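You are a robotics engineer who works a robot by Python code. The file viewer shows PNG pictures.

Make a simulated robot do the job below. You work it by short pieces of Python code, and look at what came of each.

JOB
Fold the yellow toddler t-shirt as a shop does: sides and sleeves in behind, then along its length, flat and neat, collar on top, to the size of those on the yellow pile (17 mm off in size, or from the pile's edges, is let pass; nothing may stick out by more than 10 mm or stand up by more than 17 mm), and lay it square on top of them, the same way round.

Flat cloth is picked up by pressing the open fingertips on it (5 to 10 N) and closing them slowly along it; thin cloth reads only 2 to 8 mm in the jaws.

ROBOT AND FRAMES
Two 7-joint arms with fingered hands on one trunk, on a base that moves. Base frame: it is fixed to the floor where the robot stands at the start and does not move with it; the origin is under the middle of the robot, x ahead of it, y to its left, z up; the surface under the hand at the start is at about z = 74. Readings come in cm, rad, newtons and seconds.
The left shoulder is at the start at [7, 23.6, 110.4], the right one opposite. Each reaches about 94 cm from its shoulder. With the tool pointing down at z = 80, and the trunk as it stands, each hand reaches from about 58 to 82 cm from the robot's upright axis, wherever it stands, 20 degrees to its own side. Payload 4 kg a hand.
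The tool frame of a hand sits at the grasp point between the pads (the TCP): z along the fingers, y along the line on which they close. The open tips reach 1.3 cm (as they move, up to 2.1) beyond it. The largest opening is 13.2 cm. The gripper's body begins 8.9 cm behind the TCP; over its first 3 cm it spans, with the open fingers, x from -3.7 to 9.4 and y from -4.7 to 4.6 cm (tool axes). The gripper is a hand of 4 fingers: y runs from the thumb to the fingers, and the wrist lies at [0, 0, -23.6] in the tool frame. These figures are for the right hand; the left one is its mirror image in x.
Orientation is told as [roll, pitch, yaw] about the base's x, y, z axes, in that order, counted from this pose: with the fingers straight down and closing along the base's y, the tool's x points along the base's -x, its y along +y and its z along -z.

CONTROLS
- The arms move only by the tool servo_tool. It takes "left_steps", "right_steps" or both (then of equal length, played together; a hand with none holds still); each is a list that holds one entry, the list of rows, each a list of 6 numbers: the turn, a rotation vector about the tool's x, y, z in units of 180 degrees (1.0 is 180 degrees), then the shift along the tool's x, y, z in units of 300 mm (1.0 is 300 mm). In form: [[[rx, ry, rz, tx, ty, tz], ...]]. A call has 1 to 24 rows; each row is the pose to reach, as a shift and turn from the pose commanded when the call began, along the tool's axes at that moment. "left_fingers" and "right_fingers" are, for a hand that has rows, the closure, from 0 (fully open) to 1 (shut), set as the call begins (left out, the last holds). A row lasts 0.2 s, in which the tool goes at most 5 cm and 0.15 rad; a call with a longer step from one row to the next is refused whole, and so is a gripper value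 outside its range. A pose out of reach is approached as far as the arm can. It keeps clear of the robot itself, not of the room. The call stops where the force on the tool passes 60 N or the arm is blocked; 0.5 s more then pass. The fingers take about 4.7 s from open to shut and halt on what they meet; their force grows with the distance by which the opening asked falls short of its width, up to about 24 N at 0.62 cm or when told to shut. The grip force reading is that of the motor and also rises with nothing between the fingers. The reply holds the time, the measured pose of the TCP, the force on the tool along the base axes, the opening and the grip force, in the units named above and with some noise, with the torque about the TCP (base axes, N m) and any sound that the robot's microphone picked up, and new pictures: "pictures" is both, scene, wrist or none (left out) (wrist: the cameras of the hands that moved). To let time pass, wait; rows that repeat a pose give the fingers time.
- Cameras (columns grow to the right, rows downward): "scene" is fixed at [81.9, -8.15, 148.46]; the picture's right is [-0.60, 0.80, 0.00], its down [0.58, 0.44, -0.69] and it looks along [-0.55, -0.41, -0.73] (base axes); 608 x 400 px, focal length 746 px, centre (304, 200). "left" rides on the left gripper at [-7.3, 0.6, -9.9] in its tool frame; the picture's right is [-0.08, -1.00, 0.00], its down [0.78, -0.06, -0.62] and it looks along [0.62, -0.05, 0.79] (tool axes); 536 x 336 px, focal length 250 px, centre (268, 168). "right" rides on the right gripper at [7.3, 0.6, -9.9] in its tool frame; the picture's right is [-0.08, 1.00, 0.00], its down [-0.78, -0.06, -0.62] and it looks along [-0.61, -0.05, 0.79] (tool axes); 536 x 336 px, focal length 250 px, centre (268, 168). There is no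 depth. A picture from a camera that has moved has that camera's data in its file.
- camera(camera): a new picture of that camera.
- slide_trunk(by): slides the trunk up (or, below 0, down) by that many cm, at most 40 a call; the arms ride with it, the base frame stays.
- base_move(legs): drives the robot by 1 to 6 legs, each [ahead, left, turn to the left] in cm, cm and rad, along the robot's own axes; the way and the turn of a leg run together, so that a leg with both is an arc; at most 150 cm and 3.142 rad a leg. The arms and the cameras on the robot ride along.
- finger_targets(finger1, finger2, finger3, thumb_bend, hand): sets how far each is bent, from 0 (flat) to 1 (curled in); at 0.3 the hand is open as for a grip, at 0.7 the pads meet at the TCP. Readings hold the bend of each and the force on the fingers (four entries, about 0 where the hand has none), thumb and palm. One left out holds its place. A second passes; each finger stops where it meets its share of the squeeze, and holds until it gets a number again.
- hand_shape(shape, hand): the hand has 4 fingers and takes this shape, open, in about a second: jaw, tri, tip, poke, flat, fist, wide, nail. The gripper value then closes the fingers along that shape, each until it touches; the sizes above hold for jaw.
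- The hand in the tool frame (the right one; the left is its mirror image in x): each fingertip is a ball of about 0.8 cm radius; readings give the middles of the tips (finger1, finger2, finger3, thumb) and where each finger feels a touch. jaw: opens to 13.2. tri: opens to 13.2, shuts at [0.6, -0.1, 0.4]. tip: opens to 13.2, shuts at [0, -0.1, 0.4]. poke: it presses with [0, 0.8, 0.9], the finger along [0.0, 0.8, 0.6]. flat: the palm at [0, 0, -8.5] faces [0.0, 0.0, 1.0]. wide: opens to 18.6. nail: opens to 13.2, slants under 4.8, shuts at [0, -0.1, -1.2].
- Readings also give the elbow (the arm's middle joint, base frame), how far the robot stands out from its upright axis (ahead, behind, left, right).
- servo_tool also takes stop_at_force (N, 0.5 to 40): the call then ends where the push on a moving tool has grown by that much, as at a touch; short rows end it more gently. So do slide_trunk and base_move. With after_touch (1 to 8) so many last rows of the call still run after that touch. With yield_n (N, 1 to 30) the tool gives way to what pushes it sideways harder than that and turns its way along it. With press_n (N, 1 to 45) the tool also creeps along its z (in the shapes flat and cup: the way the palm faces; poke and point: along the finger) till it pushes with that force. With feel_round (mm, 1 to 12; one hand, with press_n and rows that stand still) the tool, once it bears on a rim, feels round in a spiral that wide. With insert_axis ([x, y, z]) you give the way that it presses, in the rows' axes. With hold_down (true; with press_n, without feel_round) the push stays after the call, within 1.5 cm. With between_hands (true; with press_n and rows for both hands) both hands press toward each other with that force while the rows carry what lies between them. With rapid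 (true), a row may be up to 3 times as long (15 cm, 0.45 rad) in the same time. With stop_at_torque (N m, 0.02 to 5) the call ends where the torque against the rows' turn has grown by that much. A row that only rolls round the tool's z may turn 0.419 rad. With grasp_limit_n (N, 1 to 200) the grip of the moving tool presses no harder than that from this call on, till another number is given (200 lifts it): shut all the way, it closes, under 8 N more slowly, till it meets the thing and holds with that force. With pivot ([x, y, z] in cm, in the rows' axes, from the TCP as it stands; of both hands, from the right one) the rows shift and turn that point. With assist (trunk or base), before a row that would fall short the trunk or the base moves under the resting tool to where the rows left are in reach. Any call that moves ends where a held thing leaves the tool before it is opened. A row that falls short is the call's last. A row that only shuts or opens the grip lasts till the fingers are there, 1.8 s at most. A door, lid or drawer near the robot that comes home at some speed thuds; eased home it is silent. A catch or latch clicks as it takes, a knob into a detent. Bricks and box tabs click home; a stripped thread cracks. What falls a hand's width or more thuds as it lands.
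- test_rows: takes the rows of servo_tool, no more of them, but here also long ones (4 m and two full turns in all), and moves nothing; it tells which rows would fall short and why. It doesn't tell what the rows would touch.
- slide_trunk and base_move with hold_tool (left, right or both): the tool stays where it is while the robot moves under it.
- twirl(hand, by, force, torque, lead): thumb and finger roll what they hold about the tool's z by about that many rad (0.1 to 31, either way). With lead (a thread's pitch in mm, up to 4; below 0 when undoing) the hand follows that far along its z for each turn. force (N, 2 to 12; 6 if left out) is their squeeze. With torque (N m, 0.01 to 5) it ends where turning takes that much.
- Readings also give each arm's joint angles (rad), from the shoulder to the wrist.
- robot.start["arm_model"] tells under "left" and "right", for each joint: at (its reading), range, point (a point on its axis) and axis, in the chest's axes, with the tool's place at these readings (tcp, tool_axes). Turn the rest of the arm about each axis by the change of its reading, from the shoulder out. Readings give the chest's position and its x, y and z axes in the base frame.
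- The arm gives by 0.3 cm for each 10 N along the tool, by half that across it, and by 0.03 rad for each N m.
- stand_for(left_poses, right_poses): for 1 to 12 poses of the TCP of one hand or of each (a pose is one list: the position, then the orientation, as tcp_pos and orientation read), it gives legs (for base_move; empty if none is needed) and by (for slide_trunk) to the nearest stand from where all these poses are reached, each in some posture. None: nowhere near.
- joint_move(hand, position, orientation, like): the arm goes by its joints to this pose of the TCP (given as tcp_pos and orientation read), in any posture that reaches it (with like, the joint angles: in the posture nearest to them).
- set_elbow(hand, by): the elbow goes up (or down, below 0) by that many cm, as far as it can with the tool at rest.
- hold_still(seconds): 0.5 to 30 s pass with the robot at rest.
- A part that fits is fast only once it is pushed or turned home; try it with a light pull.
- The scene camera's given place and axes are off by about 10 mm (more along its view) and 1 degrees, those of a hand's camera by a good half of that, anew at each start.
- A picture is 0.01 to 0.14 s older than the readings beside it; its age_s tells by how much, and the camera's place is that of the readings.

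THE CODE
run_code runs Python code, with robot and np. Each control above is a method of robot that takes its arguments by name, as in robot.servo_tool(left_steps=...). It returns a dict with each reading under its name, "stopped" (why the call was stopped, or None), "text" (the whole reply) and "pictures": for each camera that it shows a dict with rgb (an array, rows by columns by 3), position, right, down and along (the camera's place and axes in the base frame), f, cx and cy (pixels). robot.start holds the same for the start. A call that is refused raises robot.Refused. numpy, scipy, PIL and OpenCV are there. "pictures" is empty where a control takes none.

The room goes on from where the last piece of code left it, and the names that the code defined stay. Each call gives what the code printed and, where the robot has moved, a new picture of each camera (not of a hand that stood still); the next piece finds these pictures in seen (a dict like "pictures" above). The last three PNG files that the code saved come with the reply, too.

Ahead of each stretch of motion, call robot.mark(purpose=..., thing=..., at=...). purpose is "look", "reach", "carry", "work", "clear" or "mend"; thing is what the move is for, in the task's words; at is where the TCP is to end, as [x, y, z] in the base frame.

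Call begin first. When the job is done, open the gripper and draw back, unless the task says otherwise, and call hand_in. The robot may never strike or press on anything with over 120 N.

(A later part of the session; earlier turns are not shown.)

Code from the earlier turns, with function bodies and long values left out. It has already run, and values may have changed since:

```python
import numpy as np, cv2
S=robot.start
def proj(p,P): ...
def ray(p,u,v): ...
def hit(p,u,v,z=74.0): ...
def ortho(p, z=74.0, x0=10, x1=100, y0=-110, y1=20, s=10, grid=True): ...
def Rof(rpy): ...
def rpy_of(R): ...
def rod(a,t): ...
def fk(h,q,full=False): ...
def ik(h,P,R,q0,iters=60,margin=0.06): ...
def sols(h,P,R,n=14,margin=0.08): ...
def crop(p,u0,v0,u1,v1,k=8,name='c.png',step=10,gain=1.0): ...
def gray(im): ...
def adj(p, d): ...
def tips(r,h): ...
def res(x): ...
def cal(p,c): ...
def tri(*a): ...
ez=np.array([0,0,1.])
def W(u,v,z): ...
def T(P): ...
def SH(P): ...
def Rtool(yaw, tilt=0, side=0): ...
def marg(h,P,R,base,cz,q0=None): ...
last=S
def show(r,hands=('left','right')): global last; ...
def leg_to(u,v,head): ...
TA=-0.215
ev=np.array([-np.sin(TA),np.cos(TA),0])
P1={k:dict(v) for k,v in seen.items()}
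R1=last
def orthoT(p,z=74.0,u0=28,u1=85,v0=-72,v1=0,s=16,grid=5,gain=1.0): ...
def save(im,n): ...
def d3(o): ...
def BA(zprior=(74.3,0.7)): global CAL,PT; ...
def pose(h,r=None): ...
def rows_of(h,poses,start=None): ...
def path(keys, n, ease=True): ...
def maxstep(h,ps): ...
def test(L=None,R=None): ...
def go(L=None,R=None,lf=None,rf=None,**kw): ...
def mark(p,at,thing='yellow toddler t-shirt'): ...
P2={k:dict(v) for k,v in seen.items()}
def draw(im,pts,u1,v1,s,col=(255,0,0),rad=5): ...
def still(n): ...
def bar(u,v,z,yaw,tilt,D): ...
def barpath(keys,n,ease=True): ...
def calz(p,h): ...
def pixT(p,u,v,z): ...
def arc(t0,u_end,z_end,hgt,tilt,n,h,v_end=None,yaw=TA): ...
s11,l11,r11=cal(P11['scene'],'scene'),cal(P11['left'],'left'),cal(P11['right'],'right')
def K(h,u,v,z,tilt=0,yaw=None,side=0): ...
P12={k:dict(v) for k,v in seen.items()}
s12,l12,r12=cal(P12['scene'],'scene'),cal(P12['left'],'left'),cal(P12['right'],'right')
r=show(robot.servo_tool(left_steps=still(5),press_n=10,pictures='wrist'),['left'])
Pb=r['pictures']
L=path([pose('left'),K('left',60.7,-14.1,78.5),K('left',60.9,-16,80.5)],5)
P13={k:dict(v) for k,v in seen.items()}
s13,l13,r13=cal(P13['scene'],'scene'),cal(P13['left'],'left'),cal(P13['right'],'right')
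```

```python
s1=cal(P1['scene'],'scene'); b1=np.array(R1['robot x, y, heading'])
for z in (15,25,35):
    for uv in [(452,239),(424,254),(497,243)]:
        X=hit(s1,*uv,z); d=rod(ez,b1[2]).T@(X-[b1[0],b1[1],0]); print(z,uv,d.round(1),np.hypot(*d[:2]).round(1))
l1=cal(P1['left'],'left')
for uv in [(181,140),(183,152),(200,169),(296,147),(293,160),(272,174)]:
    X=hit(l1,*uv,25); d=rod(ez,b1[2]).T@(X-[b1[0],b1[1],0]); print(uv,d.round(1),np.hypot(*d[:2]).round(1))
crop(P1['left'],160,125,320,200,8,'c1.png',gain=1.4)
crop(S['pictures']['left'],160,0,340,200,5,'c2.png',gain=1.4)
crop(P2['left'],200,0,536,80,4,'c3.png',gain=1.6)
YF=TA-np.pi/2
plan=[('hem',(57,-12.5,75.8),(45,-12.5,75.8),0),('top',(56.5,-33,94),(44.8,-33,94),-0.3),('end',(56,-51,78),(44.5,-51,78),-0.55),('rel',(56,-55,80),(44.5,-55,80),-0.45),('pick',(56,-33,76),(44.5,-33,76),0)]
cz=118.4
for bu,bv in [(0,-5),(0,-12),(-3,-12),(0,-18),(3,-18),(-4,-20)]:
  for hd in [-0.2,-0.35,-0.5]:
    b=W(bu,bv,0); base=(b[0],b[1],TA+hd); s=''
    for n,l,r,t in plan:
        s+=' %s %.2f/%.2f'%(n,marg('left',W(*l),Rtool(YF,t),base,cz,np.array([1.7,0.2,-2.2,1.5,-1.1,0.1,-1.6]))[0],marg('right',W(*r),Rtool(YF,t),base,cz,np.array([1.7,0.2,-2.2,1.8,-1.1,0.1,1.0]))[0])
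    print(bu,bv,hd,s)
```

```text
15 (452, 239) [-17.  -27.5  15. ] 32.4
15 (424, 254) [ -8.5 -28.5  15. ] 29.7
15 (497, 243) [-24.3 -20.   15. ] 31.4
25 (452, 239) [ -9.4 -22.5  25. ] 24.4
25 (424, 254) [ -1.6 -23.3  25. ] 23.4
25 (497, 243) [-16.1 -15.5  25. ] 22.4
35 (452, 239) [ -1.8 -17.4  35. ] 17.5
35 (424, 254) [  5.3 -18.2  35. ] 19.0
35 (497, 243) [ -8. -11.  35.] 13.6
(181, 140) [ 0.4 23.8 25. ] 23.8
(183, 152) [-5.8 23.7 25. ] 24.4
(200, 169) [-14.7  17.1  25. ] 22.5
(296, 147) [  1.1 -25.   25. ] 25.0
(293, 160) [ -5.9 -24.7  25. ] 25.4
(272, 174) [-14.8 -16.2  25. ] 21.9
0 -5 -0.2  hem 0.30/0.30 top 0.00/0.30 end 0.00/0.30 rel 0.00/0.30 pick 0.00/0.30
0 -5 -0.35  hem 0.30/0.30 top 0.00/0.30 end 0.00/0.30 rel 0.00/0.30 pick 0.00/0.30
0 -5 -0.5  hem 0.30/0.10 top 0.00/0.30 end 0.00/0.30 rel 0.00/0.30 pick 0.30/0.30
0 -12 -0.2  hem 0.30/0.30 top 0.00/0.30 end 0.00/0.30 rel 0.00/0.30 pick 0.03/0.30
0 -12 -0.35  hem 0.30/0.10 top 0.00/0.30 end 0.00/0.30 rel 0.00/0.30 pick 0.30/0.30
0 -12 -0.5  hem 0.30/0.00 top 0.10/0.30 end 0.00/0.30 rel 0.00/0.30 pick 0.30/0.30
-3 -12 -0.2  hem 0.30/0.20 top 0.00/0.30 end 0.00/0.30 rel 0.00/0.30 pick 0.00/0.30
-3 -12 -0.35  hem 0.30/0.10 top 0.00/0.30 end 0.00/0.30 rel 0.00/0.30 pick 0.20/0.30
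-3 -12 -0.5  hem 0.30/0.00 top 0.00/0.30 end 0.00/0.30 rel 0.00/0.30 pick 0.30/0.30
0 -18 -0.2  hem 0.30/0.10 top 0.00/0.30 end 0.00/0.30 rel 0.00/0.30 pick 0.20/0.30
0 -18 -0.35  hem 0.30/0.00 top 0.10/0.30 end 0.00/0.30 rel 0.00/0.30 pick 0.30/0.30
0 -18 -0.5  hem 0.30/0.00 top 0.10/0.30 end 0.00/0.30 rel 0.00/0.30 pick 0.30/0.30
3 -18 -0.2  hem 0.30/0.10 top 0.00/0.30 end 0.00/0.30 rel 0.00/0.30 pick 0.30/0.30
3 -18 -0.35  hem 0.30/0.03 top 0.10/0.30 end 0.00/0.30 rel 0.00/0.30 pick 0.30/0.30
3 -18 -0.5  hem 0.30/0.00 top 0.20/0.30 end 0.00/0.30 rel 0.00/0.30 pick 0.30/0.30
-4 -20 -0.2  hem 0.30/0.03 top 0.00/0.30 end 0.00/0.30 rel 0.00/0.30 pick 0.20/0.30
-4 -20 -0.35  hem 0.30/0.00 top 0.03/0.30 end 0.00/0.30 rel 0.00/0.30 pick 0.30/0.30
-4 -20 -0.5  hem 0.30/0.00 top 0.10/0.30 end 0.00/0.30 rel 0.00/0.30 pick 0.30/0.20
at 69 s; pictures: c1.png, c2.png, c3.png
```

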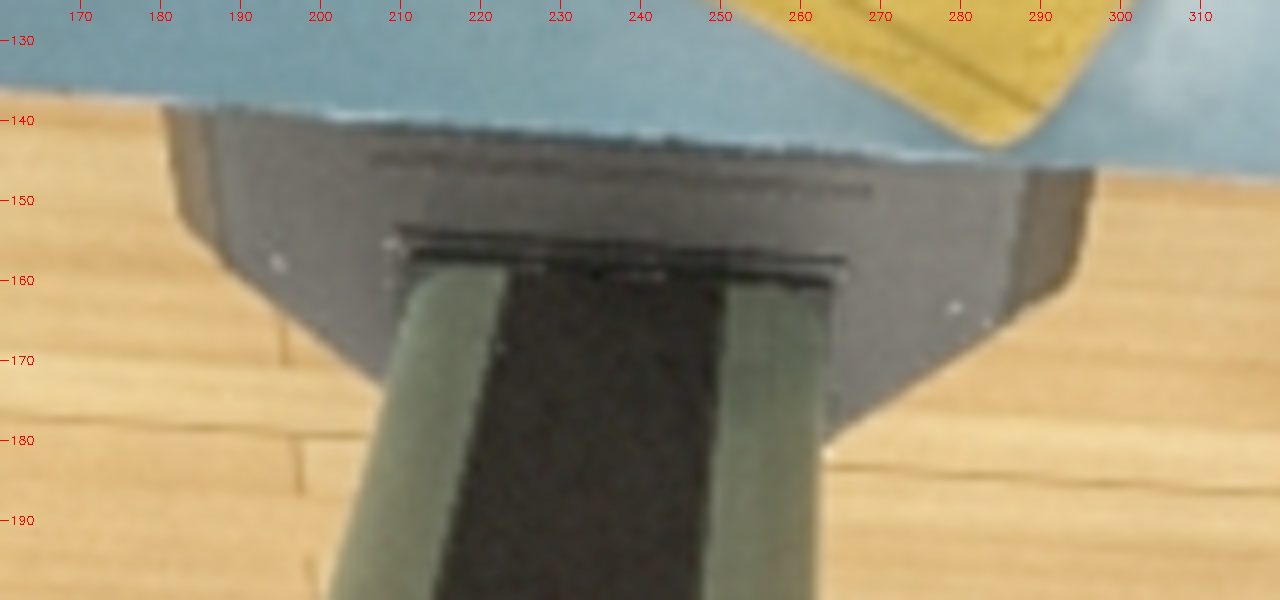

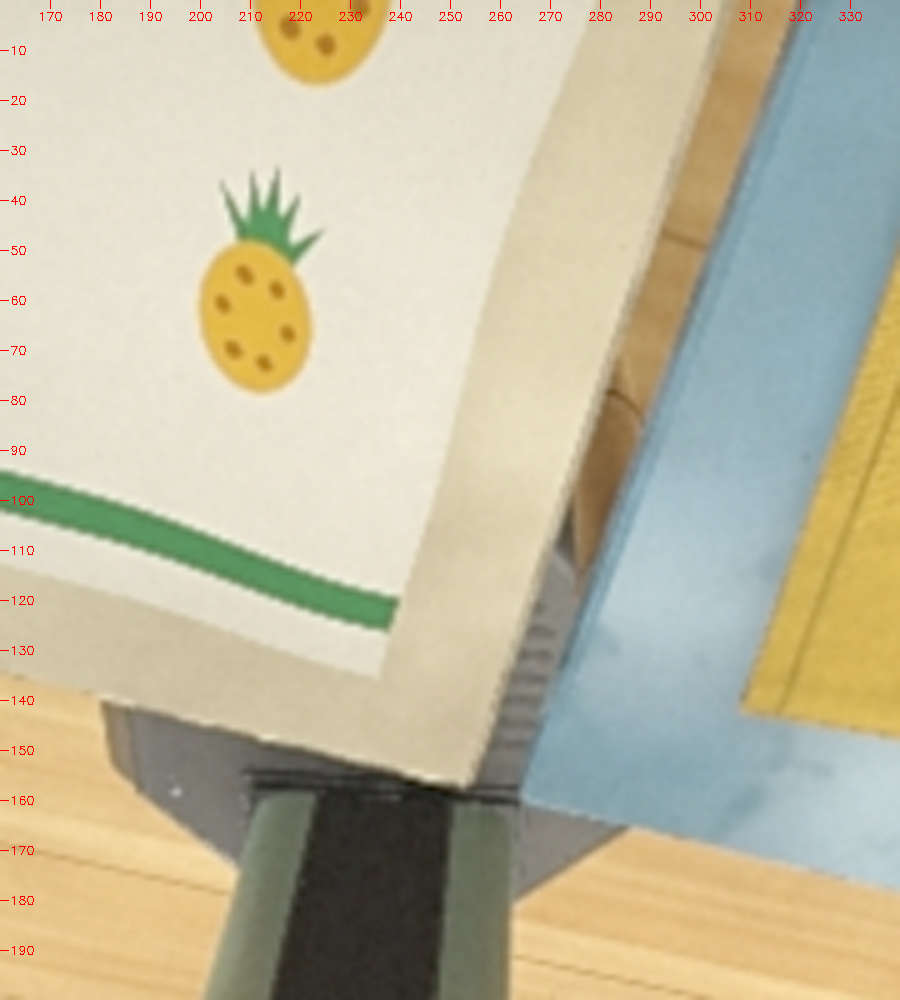

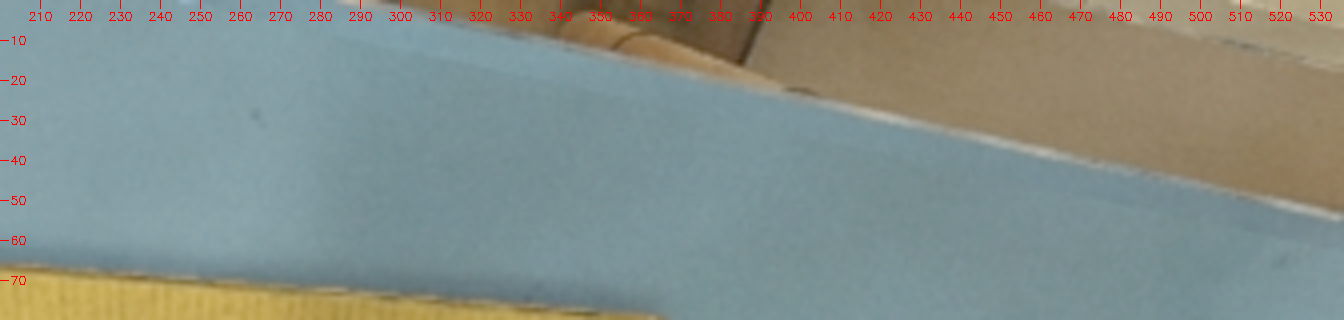

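```python
def KF(h,u,v,z,tilt=0,lean=0,yaw=None):
    # lean>0: fingertips lean away from the robot (+u)
    P,R=K(h,u,v,z,tilt,YF if yaw is None else yaw); return P,rod(ev,-lean)@R
def asif(ps,B):
    # poses as they would lie for a base at B=(u,v,heading rel. to table), moved to the present base
    x,y,h=last['robot x, y, heading']; b=W(B[0],B[1],0); Q=rod(ez,h-(TA+B[2]))
    return [(np.array([x,y,0])+Q@(P-b),Q@R) for P,R in ps]
def tt(L,R):
    t=robot.test_rows(left_steps=[rows_of('left',L)],right_steps=[rows_of('right',R)]); return [l for l in t['text'].split('\n') if 'fingertips' not in l]
via=lambda h:[KF('left',58,-22,82,yaw=TA-0.8)] if h=='left' else [KF('right',44,-42,84,yaw=TA-0.8)]
for ul,ur in [(57.2,44.4),(57.5,44)]:
    L=via('left')+[KF('left',ul,-32.4,80),KF('left',ul,-32.4,76)]; Rr=via('right')+[KF('right',ur,-32.4,80),KF('right',ur,-32.4,76)]
    print('hinge',ul,ur,tt(L,Rr))
for B in [(4,-31,0.25),(4,-22,0.1),(3,-15,0),(3,-10,-0.1),(3,-10,-0.25)]:
    L=via('left')+asif([KF('left',57.5,-12.5,80),KF('left',57.5,-12.5,76)],B); Rr=via('right')+asif([KF('right',44.5,-12.5,80),KF('right',44.5,-12.5,76)],B)
    print('hem',B,tt(L,Rr))
```

```text
hinge 57.2 44.4 ['every row is in reach']
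hinge 57.5 44 ['every row is in reach']
hem (4, -31, 0.25) ['left hand would fall short: row 2 (row 2: the arm would meet the other arm; short by 0.5 cm and 0.105 rad; another posture of the arm reaches the last pose; with assist the robot looks for a place from which the rows are in reach)']
hem (4, -22, 0.1) ['every row is in reach']
hem (3, -15, 0) ['every row is in reach']
hem (3, -10, -0.1) ['every row is in reach']
hem (3, -10, -0.25) ['every row is in reach']
at 69 s; pictures: scene
```

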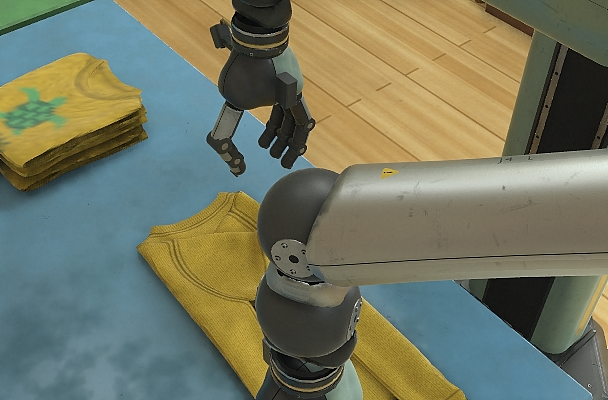

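```python
def FL(v,z,tilt,lean=0,ul=57.5,ur=44.5): return KF('left',ul,v,z,tilt,lean),KF('right',ur,v,z,tilt,lean)
def seq(items):
    L=via('left');R=via('right')
    for B,f in items:
        L+=asif([f[0]],B); R+=asif([f[1]],B)
    return tt(L,R)
for A in [(3,-16,-0.1),(3,-12,-0.2),(3,-20,0),(3,-8,-0.3),(3,-22,0),(3,-18,-0.15)]:
    print('A',A,seq([(A,FL(-20,84,0)),(A,FL(-12,80,0)),(A,FL(-12,76,0)),(A,FL(-21,91,-0.1))]))
for B in [(4,-38,-0.2),(4,-40,-0.1),(4,-36,-0.3),(4,-42,-0.2),(4,-34,-0.4),(4,-44,0),(4,-46,-0.1)]:
  for tl_,ln in [(-0.3,0),(-0.45,0),(-0.45,0.2)]:
    print('B',B,tl_,ln,seq([(B,FL(-43,91,-0.1)),(B,FL(-51.5,78,tl_,ln)),(B,FL(-54,81,tl_*0.7,ln))]))
  print('   pick',seq([(B,FL(-40,82,0)),(B,FL(-33,76,0))]))
```

```text
ow is in reach']
A (3, -8, -0.3) ['every row is in reach']
A (3, -22, 0) ['every row is in reach']
A (3, -18, -0.15) ['every row is in reach']
B (4, -38, -0.2) -0.3 0 ['left hand would fall short: row 3 (row 3: the arm would meet the other arm; short by 2.1 cm and 0.035 rad; another posture of the arm reaches the last pose; with assist the robot looks for a place from which the rows are in reach)']
B (4, -38, -0.2) -0.45 0 ['left hand would fall short: row 3, 4 (row 3: the arm would meet the other arm; short by 5.0 cm and 0.105 rad; no clear posture reaches the last pose from here; it does with the base -7.1 cm ahead and -7.1 to the left; it does with the tool turned by [-0.262, 0.0, 0.0] rad about the base axes; with assist the robot looks for a place from which the rows are in reach)', 'right hand would fall short: row 3 (row 3: the arm would meet the other arm; short by 3.0 cm and 0.07 rad; another posture of the arm reaches the last pose; with assist the robot looks for a place from which the rows are in reach)']
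B (4, -38, -0.2) -0.45 0.2 ['left hand would fall short: row 3, 4 (row 3: the arm would meet the other arm; short by 6.0 cm and 0.157 rad; another posture of the arm reaches the last pose; with assist the robot looks for a place from which the rows are in reach)']
   pick ['every row is in reach']
B (4, -40, -0.1) -0.3 0 ['left hand would fall short: row 3, 4 (row 3: the arm would meet the other arm; short by 3.2 cm and 0.035 rad; the last pose is in reach with the trunk moved by -5.0 cm; with assist the robot looks for a place from which the rows are in reach)']
B (4, -40, -0.1) -0.45 0 ['left hand would fall short: row 3, 4 (row 3: the arm would meet the other arm; short by 7.2 cm and 0.157 rad; no clear posture reaches the last pose from here; it does with the base 0.0 cm ahead and -10.0 to the left; it does with the tool turned by [-0.262, 0.035, 0.0] rad about the base axes; with assist the robot looks for a place from which the rows are in reach)', 'right hand would fall short: row 4 (row 4: the arm would meet the other arm; short by 1.7 cm and 0.052 rad; another posture of the arm reaches the last pose; with assist the robot looks for a place from which the rows are in reach)']
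B (4, -40, -0.1) -0.45 0.2 ['left hand would fall short: row 3, 4 (row 3: the arm would meet the other arm; short by 6.8 cm and 0.175 rad; no clear posture reaches the last pose from here; it does with the base -7.1 cm ahead and -7.1 to the left; it does with the tool turned by [-0.262, 0.035, -0.052] rad about the base axes; with assist the robot looks for a place from which the rows are in reach)', 'right hand would fall short: row 4 (row 4: the arm would meet the other arm; short by 1.3 cm and 0.052 rad; another posture of the arm reaches the last pose; with assist the robot looks for a place from which the rows are in reach)']
   pick ['every row is in reach']
B (4, -36, -0.3) -0.3 0 ['left hand would fall short: row 3 (row 3: the arm would meet the other arm; short by 0.6 cm and 0.0 rad; another posture of the arm reaches the last pose; with assist the robot looks for a place from which the rows are in reach)']
B (4, -36, -0.3) -0.45 0 ['left hand would fall short: row 3 (row 3: joint 2, 5 at its end (1 is at the shoulder); short by 1.7 cm and 0.035 rad; another posture of the arm reaches the last pose; with assist the robot looks for a place from which the rows are in reach)', 'right hand would fall short: row 3 (row 3: the arm would meet the other arm; short by 3.0 cm and 0.07 rad; another posture of the arm reaches the last pose; with assist the robot looks for a place from which the rows are in reach)']
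B (4, -36, -0.3) -0.45 0.2 ['left hand would fall short: row 3, 4 (row 3: the arm would meet the other arm; short by 5.2 cm and 0.14 rad; another posture of the arm reaches the last pose; with assist the robot looks for a place from which the rows are in reach)', 'right hand would fall short: row 4 (row 4: the arm would meet the other arm; short by 1.1 cm and 0.035 rad; another posture of the arm reaches the last pose; with assist the robot looks for a place from which the rows are in reach)']
   pick ['every row is in reach']
B (4, -42, -0.2) -0.3 0 ['every row is in reach']
B (4, -42, -0.2) -0.45 0 ['left hand would fall short: row 3 (row 3: the arm would meet the other arm; short by 2.1 cm and 0.052 rad; another posture of the arm reaches the last pose; with assist the robot looks for a place from which the rows are in reach)', 'right hand would fall short: row 3 (row 3: the arm would meet the other arm; short by 2.1 cm and 0.052 rad; another posture of the arm reaches the last pose; with assist the robot looks for a place from which the rows are in reach)']
B (4, -42, -0.2) -0.45 0.2 ['left hand would fall short: row 3, 4 (row 3: the arm would meet the other arm; short by 4.5 cm and 0.122 rad; another posture of the arm reaches the last pose; with assist the robot looks for a place from which the rows are in reach)']
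   pick ['every row is in reach']
B (4, -34, -0.4) -0.3 0 ['every row is in reach']
B (4, -34, -0.4) -0.45 0 ['left hand would fall short: row 3, 4 (row 3: the arm would meet the other arm; short by 4.7 cm and 0.105 rad; another posture of the arm reaches the last pose; with assist the robot looks for a place from which the rows are in reach)']
B (4, -34, -0.4) -0.45 0.2 ['left hand would fall short: row 3, 4 (row 3: the arm would meet the other arm; short by 4.3 cm and 0.122 rad; another posture of the arm reaches the last pose; with assist the robot looks for a place from which the rows are in reach)', 'right hand would fall short: row 4 (row 4: the arm would meet the other arm; short by 1.1 cm and 0.035 rad; another posture of the arm reaches the last pose; with assist the robot looks for a place from which the rows are in reach)']
   pick ['every row is in reach']
B (4, -44, 0) -0.3 0 ['left hand would fall short: row 3, 4 (row 3: the arm would meet the other arm; short by 6.2 cm and 0.087 rad; no clear posture reaches the last pose from here; it does with the base -7.1 cm ahead and -7.1 to the left; it does with the tool turned by [-0.262, 0.052, 0.0] rad about the base axes; with assist the robot looks for a place from which the rows are in reach)']
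B (4, -44, 0) -0.45 0 ['left hand would fall short: row 3, 4 (row 3: the arm would meet the other arm; short by 7.3 cm and 0.175 rad; no clear posture reaches the last pose from here; it does with the base -7.1 cm ahead and -7.1 to the left; it does with the tool turned by [-0.262, 0.052, 0.0] rad about the base axes; with assist the robot looks for a place from which the rows are in reach)', 'right hand would fall short: row 4 (row 4: the arm would meet the other arm; short by 1.0 cm and 0.035 rad; another posture of the arm reaches the last pose; with assist the robot looks for a place from which the rows are in reach)']
B (4, -44, 0) -0.45 0.2 ['left hand would fall short: row 3, 4 (row 3: the arm would meet the other arm; short by 5.0 cm and 0.14 rad; no clear posture reaches the last pose from here; it does with the base -7.1 cm ahead and -7.1 to the left; it does with the tool turned by [-0.157, 0.209, 0.017] rad about the base axes; with assist the robot looks for a place from which the rows are in reach)', 'right hand would fall short: row 4 (row 4: the arm would meet the other arm; short by 1.0 cm and 0.035 rad; another posture of the arm reaches the last pose; with assist the robot looks for a place from which the rows are in reach)']
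   pick ['every row is in reach']
B (4, -46, -0.1) -0.3 0 ['every row is in reach']
B (4, -46, -0.1) -0.45 0 ['left hand would fall short: row 3 (row 3: joint 2, 5 at its end (1 is at the shoulder); short by 0.6 cm and 0.017 rad; another posture of the arm reaches the last pose; with assist the robot looks for a place from which the rows are in reach)']
B (4, -46, -0.1) -0.45 0.2 ['every row is in reach']
   pick ['every row is in reach']
at 69 s; pictures: scene
```

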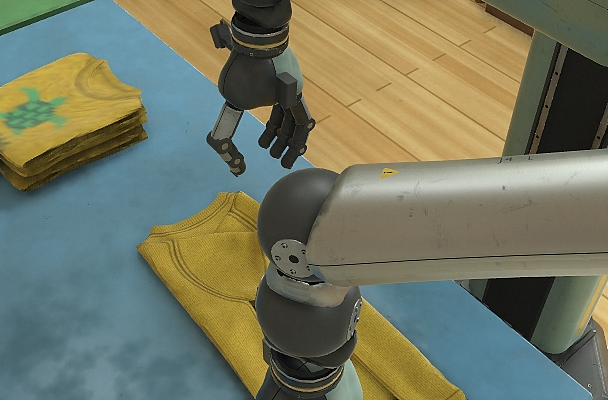

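```python
def short(x): return 'ok' if x==['every row is in reach'] else [l[:110] for l in x]
for hd in (0,-0.1):
  for bv in (-20,-23,-26,-29):
    A=(4,bv,hd); print('A',A,short(seq([(A,FL(-20,84,0)),(A,FL(-12,80,0)),(A,FL(-12,76,0)),(A,FL(-21,91,0))])))
  for bv in (-45,-48,-51):
    B=(4,bv,hd); print('B',B,short(seq([(B,FL(-43,91,-0.05)),(B,FL(-50.5,78,-0.35)),(B,FL(-53,81,-0.25))])),'pick',short(seq([(B,FL(-40,82,0)),(B,FL(-32,76,0))])))
```

```text
A (4, -20, 0) ok
A (4, -23, 0) ok
A (4, -26, 0) ok
A (4, -29, 0) ok
B (4, -45, 0) ['left hand would fall short: row 3, 4 (row 3: the arm would meet the other arm; short by 4.2 cm and 0.105 rad; ', 'right hand would fall short: row 3 (row 3: the arm would meet the other arm; short by 2.9 cm and 0.052 rad; an'] pick ok
B (4, -48, 0) ['left hand would fall short: row 3, 4 (row 3: the arm would meet the other arm; short by 3.3 cm and 0.07 rad; a'] pick ok
B (4, -51, 0) ['left hand would fall short: row 3 (row 3: the arm would meet the other arm; short by 1.3 cm and 0.017 rad; ano'] pick ok
A (4, -20, -0.1) ok
A (4, -23, -0.1) ok
A (4, -26, -0.1) ok
A (4, -29, -0.1) ok
B (4, -45, -0.1) ['left hand would fall short: row 3 (row 3: the arm would meet the other arm; short by 0.9 cm and 0.017 rad; ano'] pick ok
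B (4, -48, -0.1) ok pick ok
B (4, -51, -0.1) ok pick ['right hand would fall short: row 3 (row 3: joint 2, 5 at its end (1 is at the shoulder); short by 2.3 cm and 0']
at 69 s; pictures: scene
```

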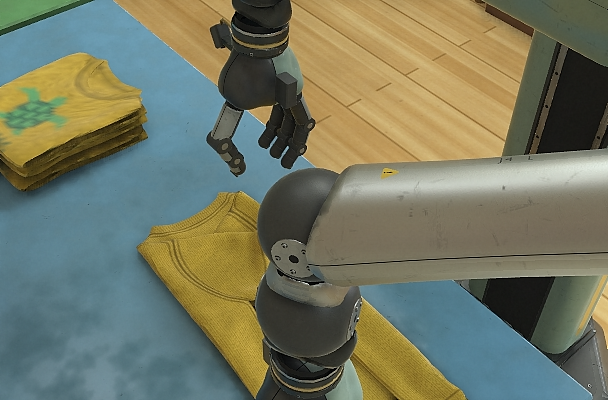

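```python
A=(*T([*last['robot x, y, heading'][:2],0])[:2],last['robot x, y, heading'][2]-TA); print(A)
print('hem from here',short(seq([(A,FL(-20,84,0)),(A,FL(-12,80,0)),(A,FL(-12,76,0)),(A,FL(-21,91,0))])))
ok=False
for ul,ur in [(56.6,44.7),(56.9,44.4),(57.2,44.2)]:
    L=path([pose('left'),KF('left',58.5,-25,81,yaw=TA-0.9),KF('left',ul,-32.7,79.5),KF('left',ul,-32.7,76.8)],17)
    Rr=path([pose('right'),KF('right',44.3,-39,84.5,yaw=TA-0.9),KF('right',ur,-32.7,79.8),KF('right',ur,-32.7,76.8)],17)
    res=short(tt(L,Rr)); print(ul,ur,res,maxstep('left',L),maxstep('right',Rr))
    if res=='ok': ok=True; break
if ok and max(maxstep('left',L)[1],maxstep('right',Rr)[1])<0.148:
    mark('work',Rr[-1][0])
    go(L=L,R=Rr,lf=0.95,rf=0.95)
    r=show(robot.servo_tool(left_steps=still(5),right_steps=still(5),press_n=8))
```

```text
(np.float64(4.035892381688779), np.float64(-31.371231609285385), 0.0050000000000000044)
hem from here ok
56.6 44.7 ok (np.float64(2.3780105310793687), 0.11743193718006509) (np.float64(2.339482227881817), 0.11837792956787069)
t 73.0 stopped None base [-2.75, -31.51, -0.21] chest z 118.51
  left T [ 56.58 -32.74  76.4 ] rpy [0.0, 0.004, -0.207] F [0.4, 0.3, 0.3] w 0.55 gf 0.0 ff [0.0, 0.0, 0.0, 0.0, 0.1, 0.0]
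     q [1.662, 0.028, -2.07, 1.414, -1.093, 0.164, -1.735] elbow [ 46.  -9. 120.]
  right T [ 44.57 -32.77  77.23] rpy [-0.005, 0.0, -0.215] F [0.4, -0.1, 0.2] w 0.59 gf 0.0 ff [0.1, 0.1, 0.1, 0.1, 0.0, 0.1]
     q [1.639, 0.195, -1.972, 1.92, -1.189, -0.07, 1.7] elbow [ 46. -59. 120.]
t 74.3 stopped None base [-2.75, -31.51, -0.21] chest z 118.53
  left T [ 56.67 -32.76  75.65] rpy [0.0, 0.0, -0.207] F [0.6, 1.1, 5.6] w 0.59 gf 0.0 ff [0.1, 0.0, 0.0, 0.0, 0.0, 0.1]
     q [1.648, 0.021, -2.079, 1.398, -1.082, 0.155, -1.74] elbow [ 46.  -9. 120.]
  right T [ 44.67 -32.73  76.24] rpy [-0.005, -0.002, -0.215] F [0.0, -0.5, 6.2] w 0.62 gf 0.0 ff [0.0, 0.0, 0.1, 0.1, 0.1, 0.0]
     q [1.618, 0.192, -1.984, 1.899, -1.178, -0.087, 1.682] elbow [ 46. -58. 119.]
at 74 s; pictures: scene, right, left
```

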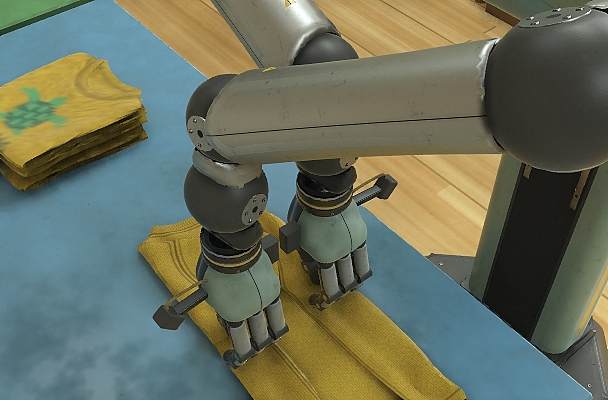

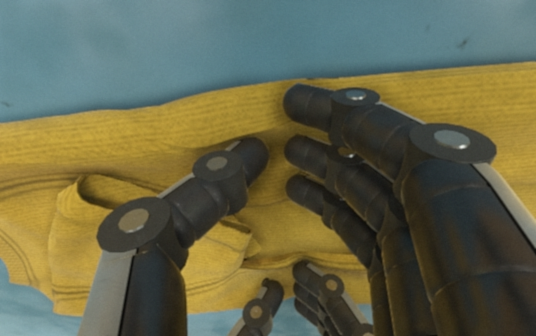

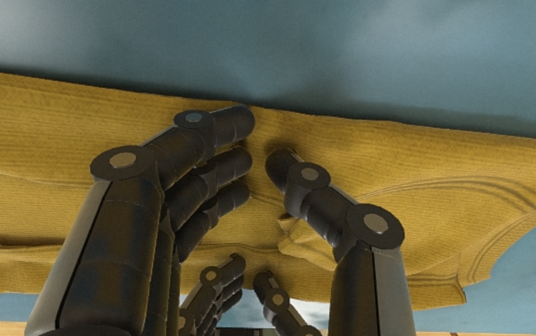

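```python
L=path([pose('left'),KF('left',56.7,-32,79.5),KF('left',57.2,-22,81.5),KF('left',57.4,-12.2,79.8)],13)
Rr=path([pose('right'),KF('right',44.6,-32,79.5),KF('right',44.5,-22,81.5),KF('right',44.5,-12.2,79.8)],13)
res=short(tt(L,Rr)); print(res,maxstep('left',L))
if res=='ok':
    mark('reach',Rr[-1][0]-4*ez); r=go(L=L,R=Rr,lf=0.67,rf=0.67); print(r['left_fingertips'],r['right_fingertips'])
```

```text
ok (np.float64(2.5709926497995768), 0.003526036583798781)
t 77.5 stopped None base [-2.75, -31.51, -0.21] chest z 118.31
  left T [ 57.46 -12.1   78.98] rpy [-0.005, 0.002, -0.222] F [0.2, 0.2, 0.1] w 4.33 gf 0.0 ff [0.1, 0.0, 0.1, 0.0, 0.1, 0.1]
     q [1.791, 0.538, -2.157, 1.71, -1.075, 0.122, -2.004] elbow [ 42.   8. 123.]
  right T [ 44.52 -12.18  79.96] rpy [-0.002, 0.007, -0.217] F [0.1, -0.1, 0.3] w 4.17 gf 0.1 ff [0.1, 0.1, 0.1, 0.0, 0.0, 0.0]
     q [1.691, -0.377, -1.936, 1.34, -1.196, 0.202, 1.74] elbow [ 42. -39. 121.]
[[-2.32, 3.0, 0.46], [0.01, 3.07, 0.37], [2.3, 3.03, 0.49], [-0.06, -3.26, 0.37]] [[2.32, 2.97, 0.6], [-0.04, 2.97, 0.5], [-2.32, 2.9, 0.57], [0.07, -3.13, 0.45]]
at 78 s; pictures: scene, right, left
```

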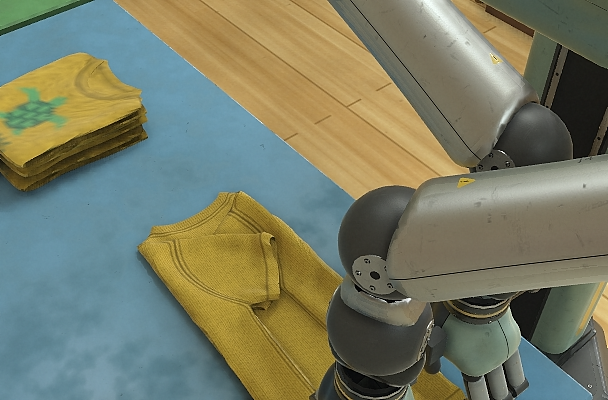

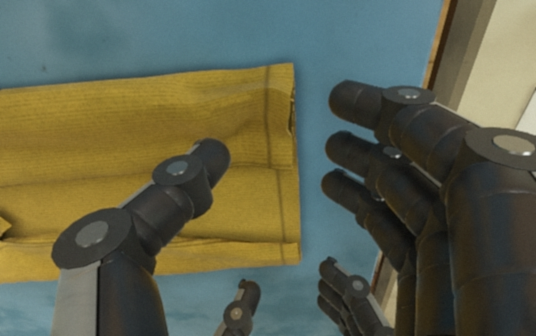

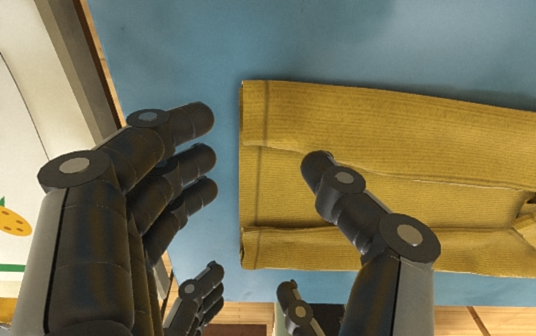

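```python
P14={k:dict(v) for k,v in seen.items()}
s14,l14,r14=cal(P14['scene'],'scene'),cal(P14['left'],'left'),cal(P14['right'],'right')
a=orthoT(l14,74.6,38,64,-30,-5,28); draw(a,tips(last,'left'),64,-5,28)
b=orthoT(r14,75.6,38,64,-30,-5,28); draw(b,tips(last,'right'),64,-5,28)
save(np.hstack([a,b]),'c1.png')
save(orthoT(s14,75.0,37,66,-58,-20,36),'c2.png')
```

```text
at 78 s; pictures: c1.png, c2.png
```

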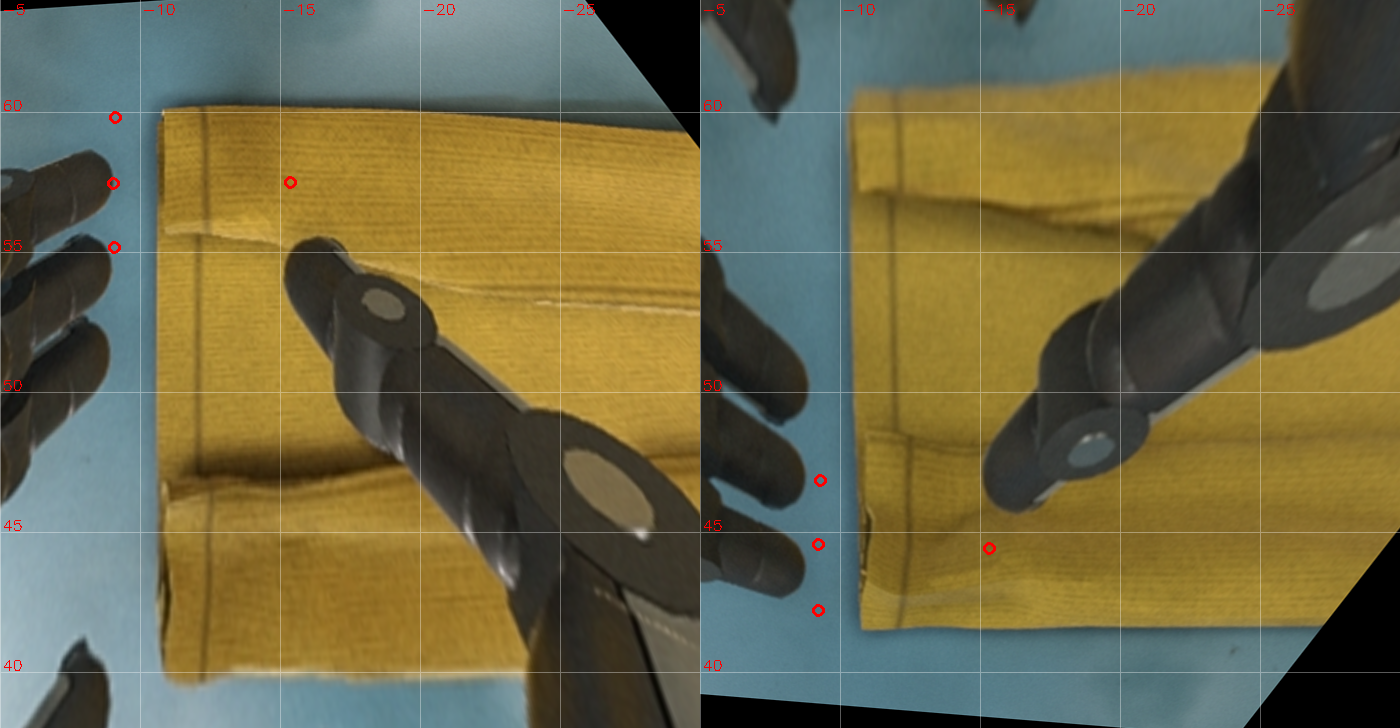

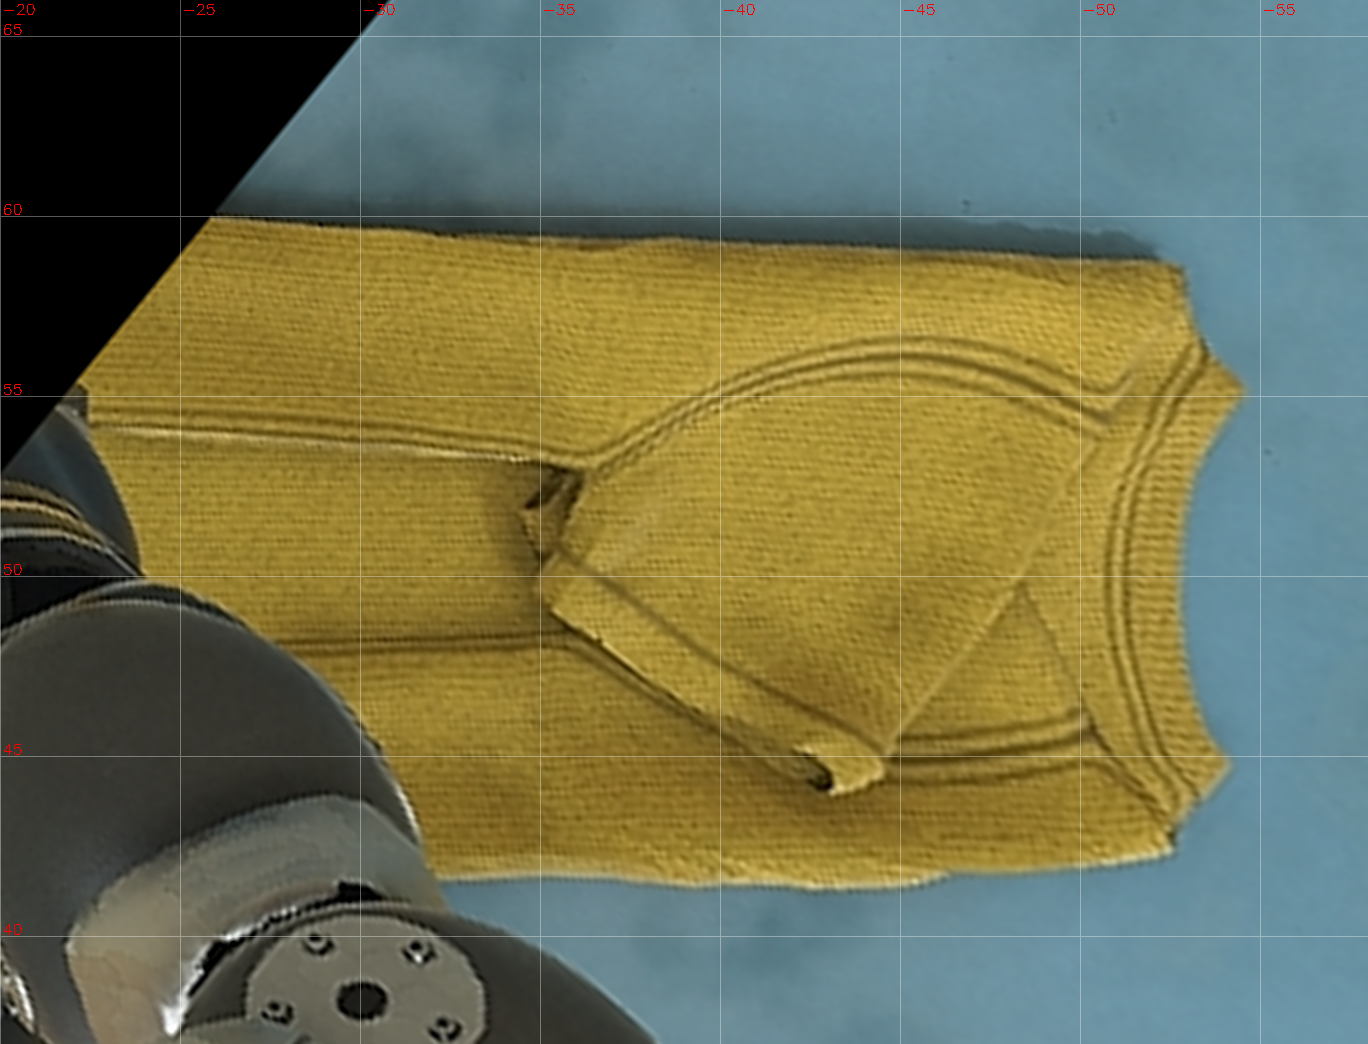

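```python
L=path([pose('left'),KF('left',57.5,-11.9,76.7)],4); Rr=path([pose('right'),KF('right',44.5,-11.95,76.7)],4)
mark('reach',Rr[-1][0])
go(L=L,R=Rr)
r=show(robot.servo_tool(left_steps=still(5),right_steps=still(5),press_n=7))
if min(r['left_force'][2],r['right_force'][2])>3:
    r=show(robot.servo_tool(left_steps=still(5),right_steps=still(5),left_fingers=1.0,right_fingers=1.0,press_n=7))
    for h in ('left','right'): print(r[h+'_fingertips'],r[h+'_bend'],r[h+'_moment'])
```

```text
t 79.6 stopped None base [-2.75, -31.51, -0.21] chest z 118.27
  left T [ 57.5  -11.96  76.24] rpy [0.002, -0.001, -0.213] F [0.5, 0.4, 0.3] w 4.33 gf 0.0 ff [0.0, 0.0, 0.0, 0.0, 0.0, 0.1]
     q [1.752, 0.513, -2.197, 1.677, -1.023, 0.096, -2.0] elbow [ 42.   7. 122.]
  right T [ 44.52 -12.04  77.21] rpy [0.0, -0.002, -0.218] F [0.5, 0.4, 0.0] w 4.17 gf 0.1 ff [0.0, 0.0, 0.0, 0.0, 0.0, 0.0]
     q [1.639, -0.394, -1.979, 1.309, -1.164, 0.164, 1.731] elbow [ 42. -39. 119.]
t 80.9 stopped None base [-2.75, -31.51, -0.21] chest z 118.28
  left T [ 57.54 -12.02  75.57] rpy [-0.003, -0.004, -0.215] F [0.5, 0.3, 5.1] w 4.37 gf 0.1 ff [0.1, 0.1, 0.0, 0.1, 0.0, 0.0]
     q [1.737, 0.51, -2.199, 1.663, -1.009, 0.091, -2.009] elbow [ 42.   7. 122.]
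  right T [ 44.54 -11.99  76.15] rpy [-0.002, -0.004, -0.218] F [0.2, 0.1, 2.9] w 4.21 gf 0.1 ff [0.0, 0.0, 0.0, 0.1, 0.0, 0.1]
     q [1.616, -0.405, -1.998, 1.285, -1.154, 0.157, 1.719] elbow [ 42. -38. 118.]
at 81 s; pictures: scene, right, left
```

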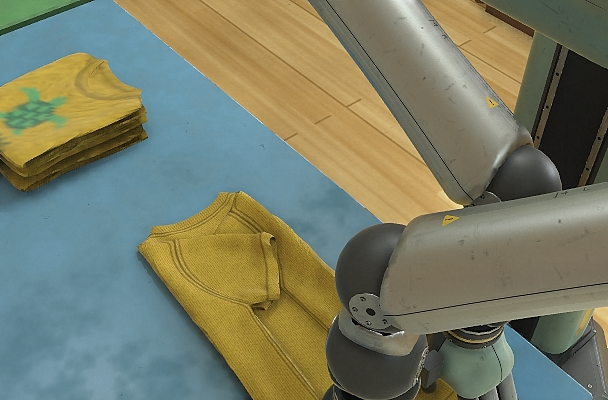

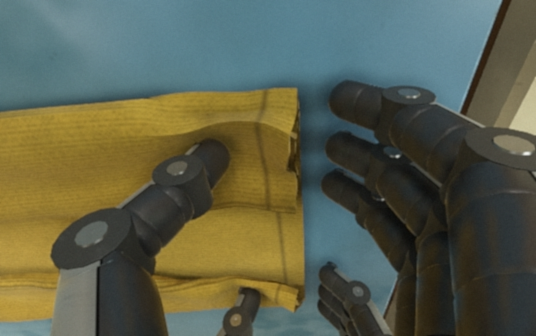

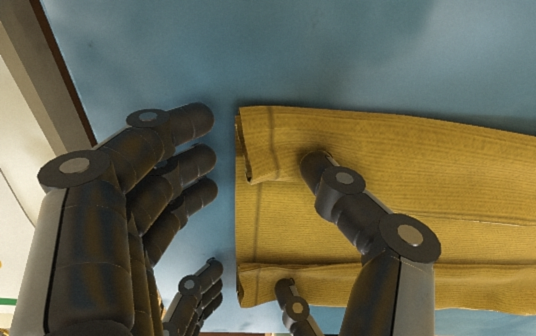

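```python
r=show(robot.servo_tool(left_steps=still(3),right_steps=still(3),press_n=8))
if min(r['left_force'][2],r['right_force'][2])>4:
    r=show(robot.servo_tool(left_steps=still(5),right_steps=still(5),left_fingers=1.0,right_fingers=1.0,press_n=8,pictures='wrist'))
    for h in ('left','right'): print(r[h+'_fingertips'],r[h+'_bend'],r[h+'_moment'])
    a=crop(r['pictures']['left'],190,70,350,240,5,'c1.png',gain=1.4); b=crop(r['pictures']['right'],190,70,350,240,5,'c1.png',gain=1.5); save(np.hstack([a,b]),'c1.png')
```

```text
t 81.8 stopped None base [-2.75, -31.51, -0.21] chest z 118.27
  left T [ 57.55 -12.05  75.52] rpy [-0.007, -0.003, -0.215] F [0.5, 0.0, 8.7] w 4.37 gf 0.0 ff [0.0, 0.0, 0.0, 0.1, 0.0, 0.0]
     q [1.735, 0.513, -2.199, 1.663, -1.005, 0.091, -2.011] elbow [ 42.   7. 122.]
  right T [ 44.53 -12.01  76.07] rpy [-0.005, -0.003, -0.218] F [0.0, 0.4, 5.8] w 4.29 gf 0.1 ff [0.0, 0.1, 0.0, 0.1, 0.0, 0.0]
     q [1.614, -0.41, -2.0, 1.278, -1.157, 0.161, 1.717] elbow [ 42. -38. 118.]
t 85.5 stopped None base [-2.75, -31.51, -0.21] chest z 118.26
  left T [ 57.58 -12.12  75.43] rpy [-0.003, -0.003, -0.215] F [-0.4, -1.0, 7.7] w 0.62 gf 23.8 ff [0.0, 0.0, 0.1, 0.0, 0.0, 0.0]
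     q [1.733, 0.508, -2.201, 1.66, -1.007, 0.089, -2.011] elbow [ 42.   7. 122.]
  right T [ 44.53 -12.06  75.92] rpy [-0.004, -0.003, -0.217] F [1.1, -1.6, 8.3] w 0.59 gf 24.4 ff [0.0, 0.0, 0.1, 0.0, 0.0, 0.0]
     q [1.613, -0.408, -2.002, 1.279, -1.154, 0.155, 1.716] elbow [ 42. -38. 118.]
[[-2.31, -0.73, -0.03], [-0.02, 0.18, 0.62], [2.31, -0.97, -0.06], [0.01, -1.71, 0.02]] [0.77, 0.72, 0.77, 0.63] [-0.16, 0.08, -0.01]
[[2.33, -0.95, -0.04], [-0.01, 0.29, 0.54], [-2.24, -0.58, 0.17], [0.06, -1.68, 0.05]] [0.78, 0.72, 0.76, 0.63] [-0.12, 0.1, 0.03]
at 86 s; pictures: scene, right, left, c1.png
```

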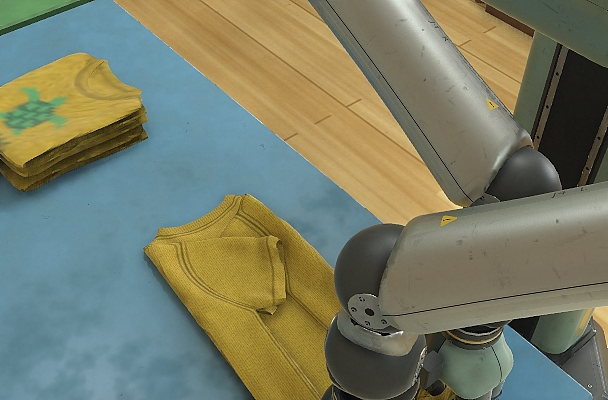

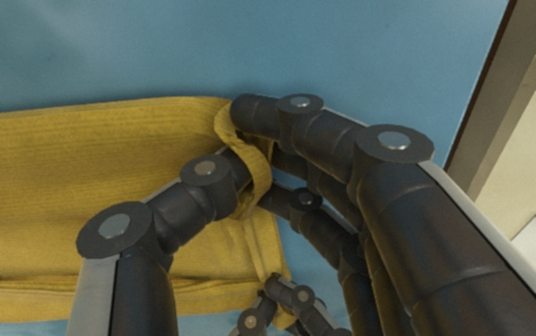

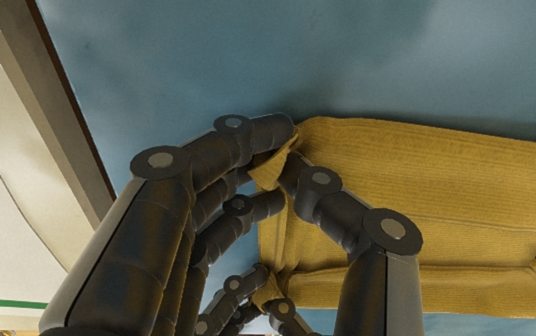

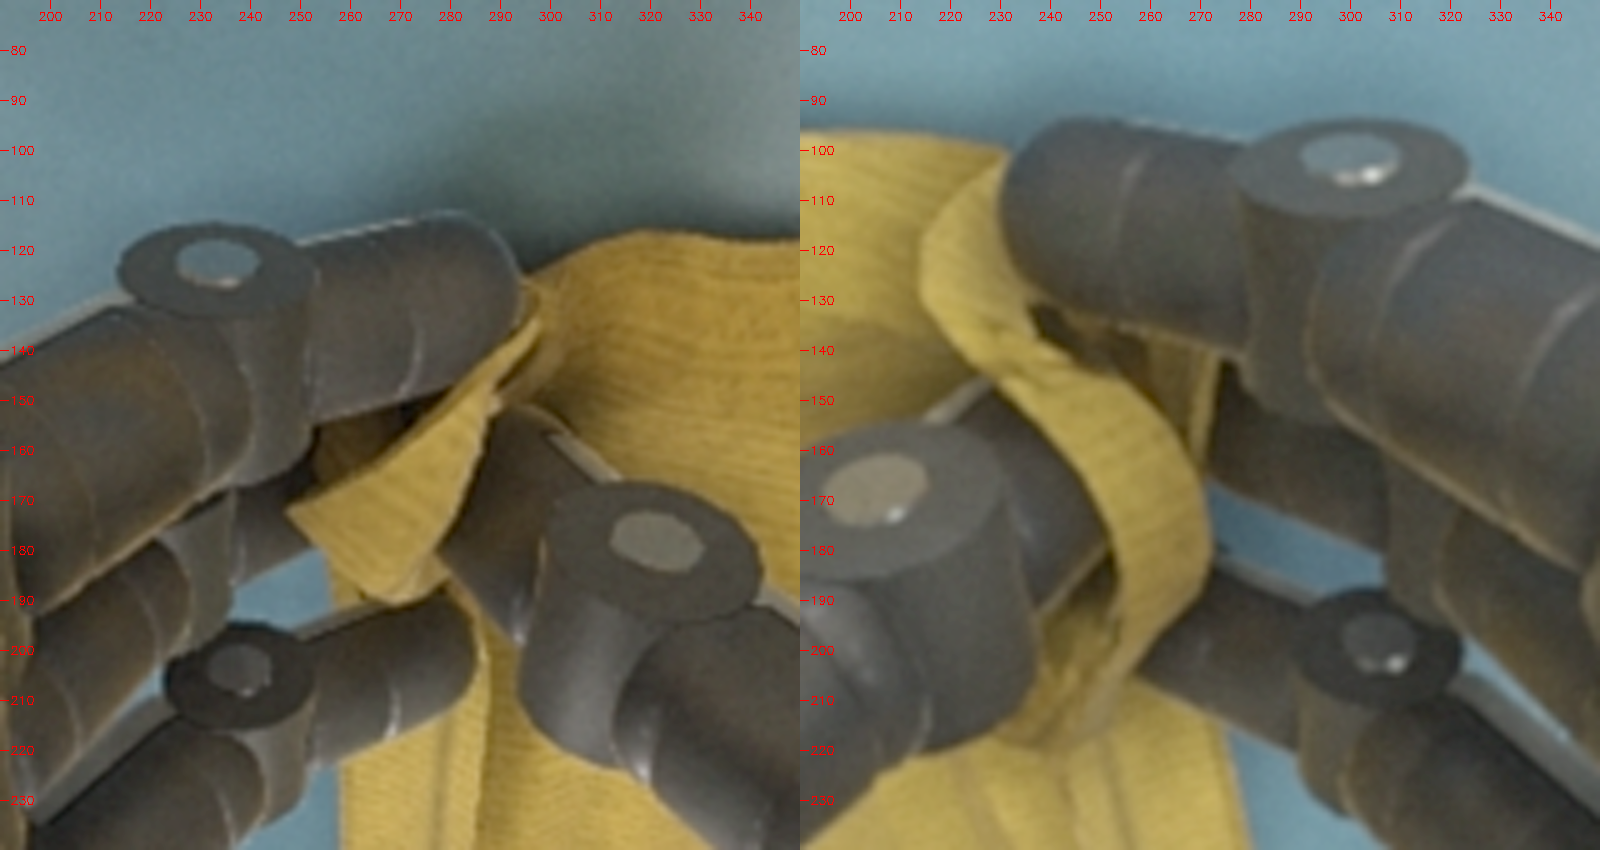

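```python
P15={k:dict(v) for k,v in seen.items()}
save(orthoT(cal(P15['scene'],'scene'),75.0,37,66,-58,-20,30),'c2.png')
VH=-31.2; RAD=18.3
def hemarc(th0,th1,n,tilt0,tilt1,u0=(57.5,44.5),u1=(57.5,44.5),zend=0.0,vh=None,k=1.0):
    vh=VH if vh is None else vh; L=[];R=[]
    for i in range(1,n+1):
        a=i/n; a=0.7*a+0.3*(0.5-0.5*np.cos(np.pi*a)); th=th0+(th1-th0)*a
        v=vh+0.75+RAD*np.cos(th); z=75.8+k*RAD*np.sin(th)+zend*a; t=tilt0+(tilt1-tilt0)*a
        L.append(KF('left',u0[0]+(u1[0]-u0[0])*a,v,z,t)); R.append(KF('right',u0[1]+(u1[1]-u0[1])*a,v,z,t))
    return L,R
L,Rr=hemarc(0,np.pi/2,18,0,0,u1=(57.3,44.2),k=0.97)
res=short(tt(L,Rr)); print(res,maxstep('left',L))
if res=='ok':
    mark('work',Rr[-1][0]); r=go(L=L,R=Rr); print(r['left_fingertips'],r['right_fingertips'])
```

```text
ok (np.float64(1.8409356400537653), 0.004242639891623842)
t 90.2 stopped None base [-2.75, -31.51, -0.21] chest z 118.32
  left T [ 57.29 -30.41  92.67] rpy [0.005, 0.003, -0.215] F [-0.3, 0.1, 0.1] w 0.16 gf 23.6 ff [0.0, 0.0, 0.1, 0.0, 0.0, 0.0]
     q [2.002, 0.12, -2.004, 1.567, -1.201, 0.428, -1.709] elbow [ 43.  -6. 132.]
  right T [ 44.3  -30.53  93.58] rpy [0.001, 0.0, -0.21] F [0.7, 0.0, 0.1] w 0.23 gf 23.8 ff [0.0, 0.0, 0.1, 0.0, 0.0, 0.0]
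     q [2.026, 0.192, -1.829, 2.026, -1.222, 0.325, 1.831] elbow [ 43. -58. 133.]
[[-2.32, -1.18, -0.08], [0.07, 0.59, 0.76], [2.31, -1.2, -0.07], [0.01, -1.1, 0.05]] [[2.32, -1.04, 0.03], [0.0, 0.45, 0.64], [-2.28, -0.77, 0.22], [0.01, -1.25, -0.01]]
at 90 s; pictures: scene, right, left, c2.png
```

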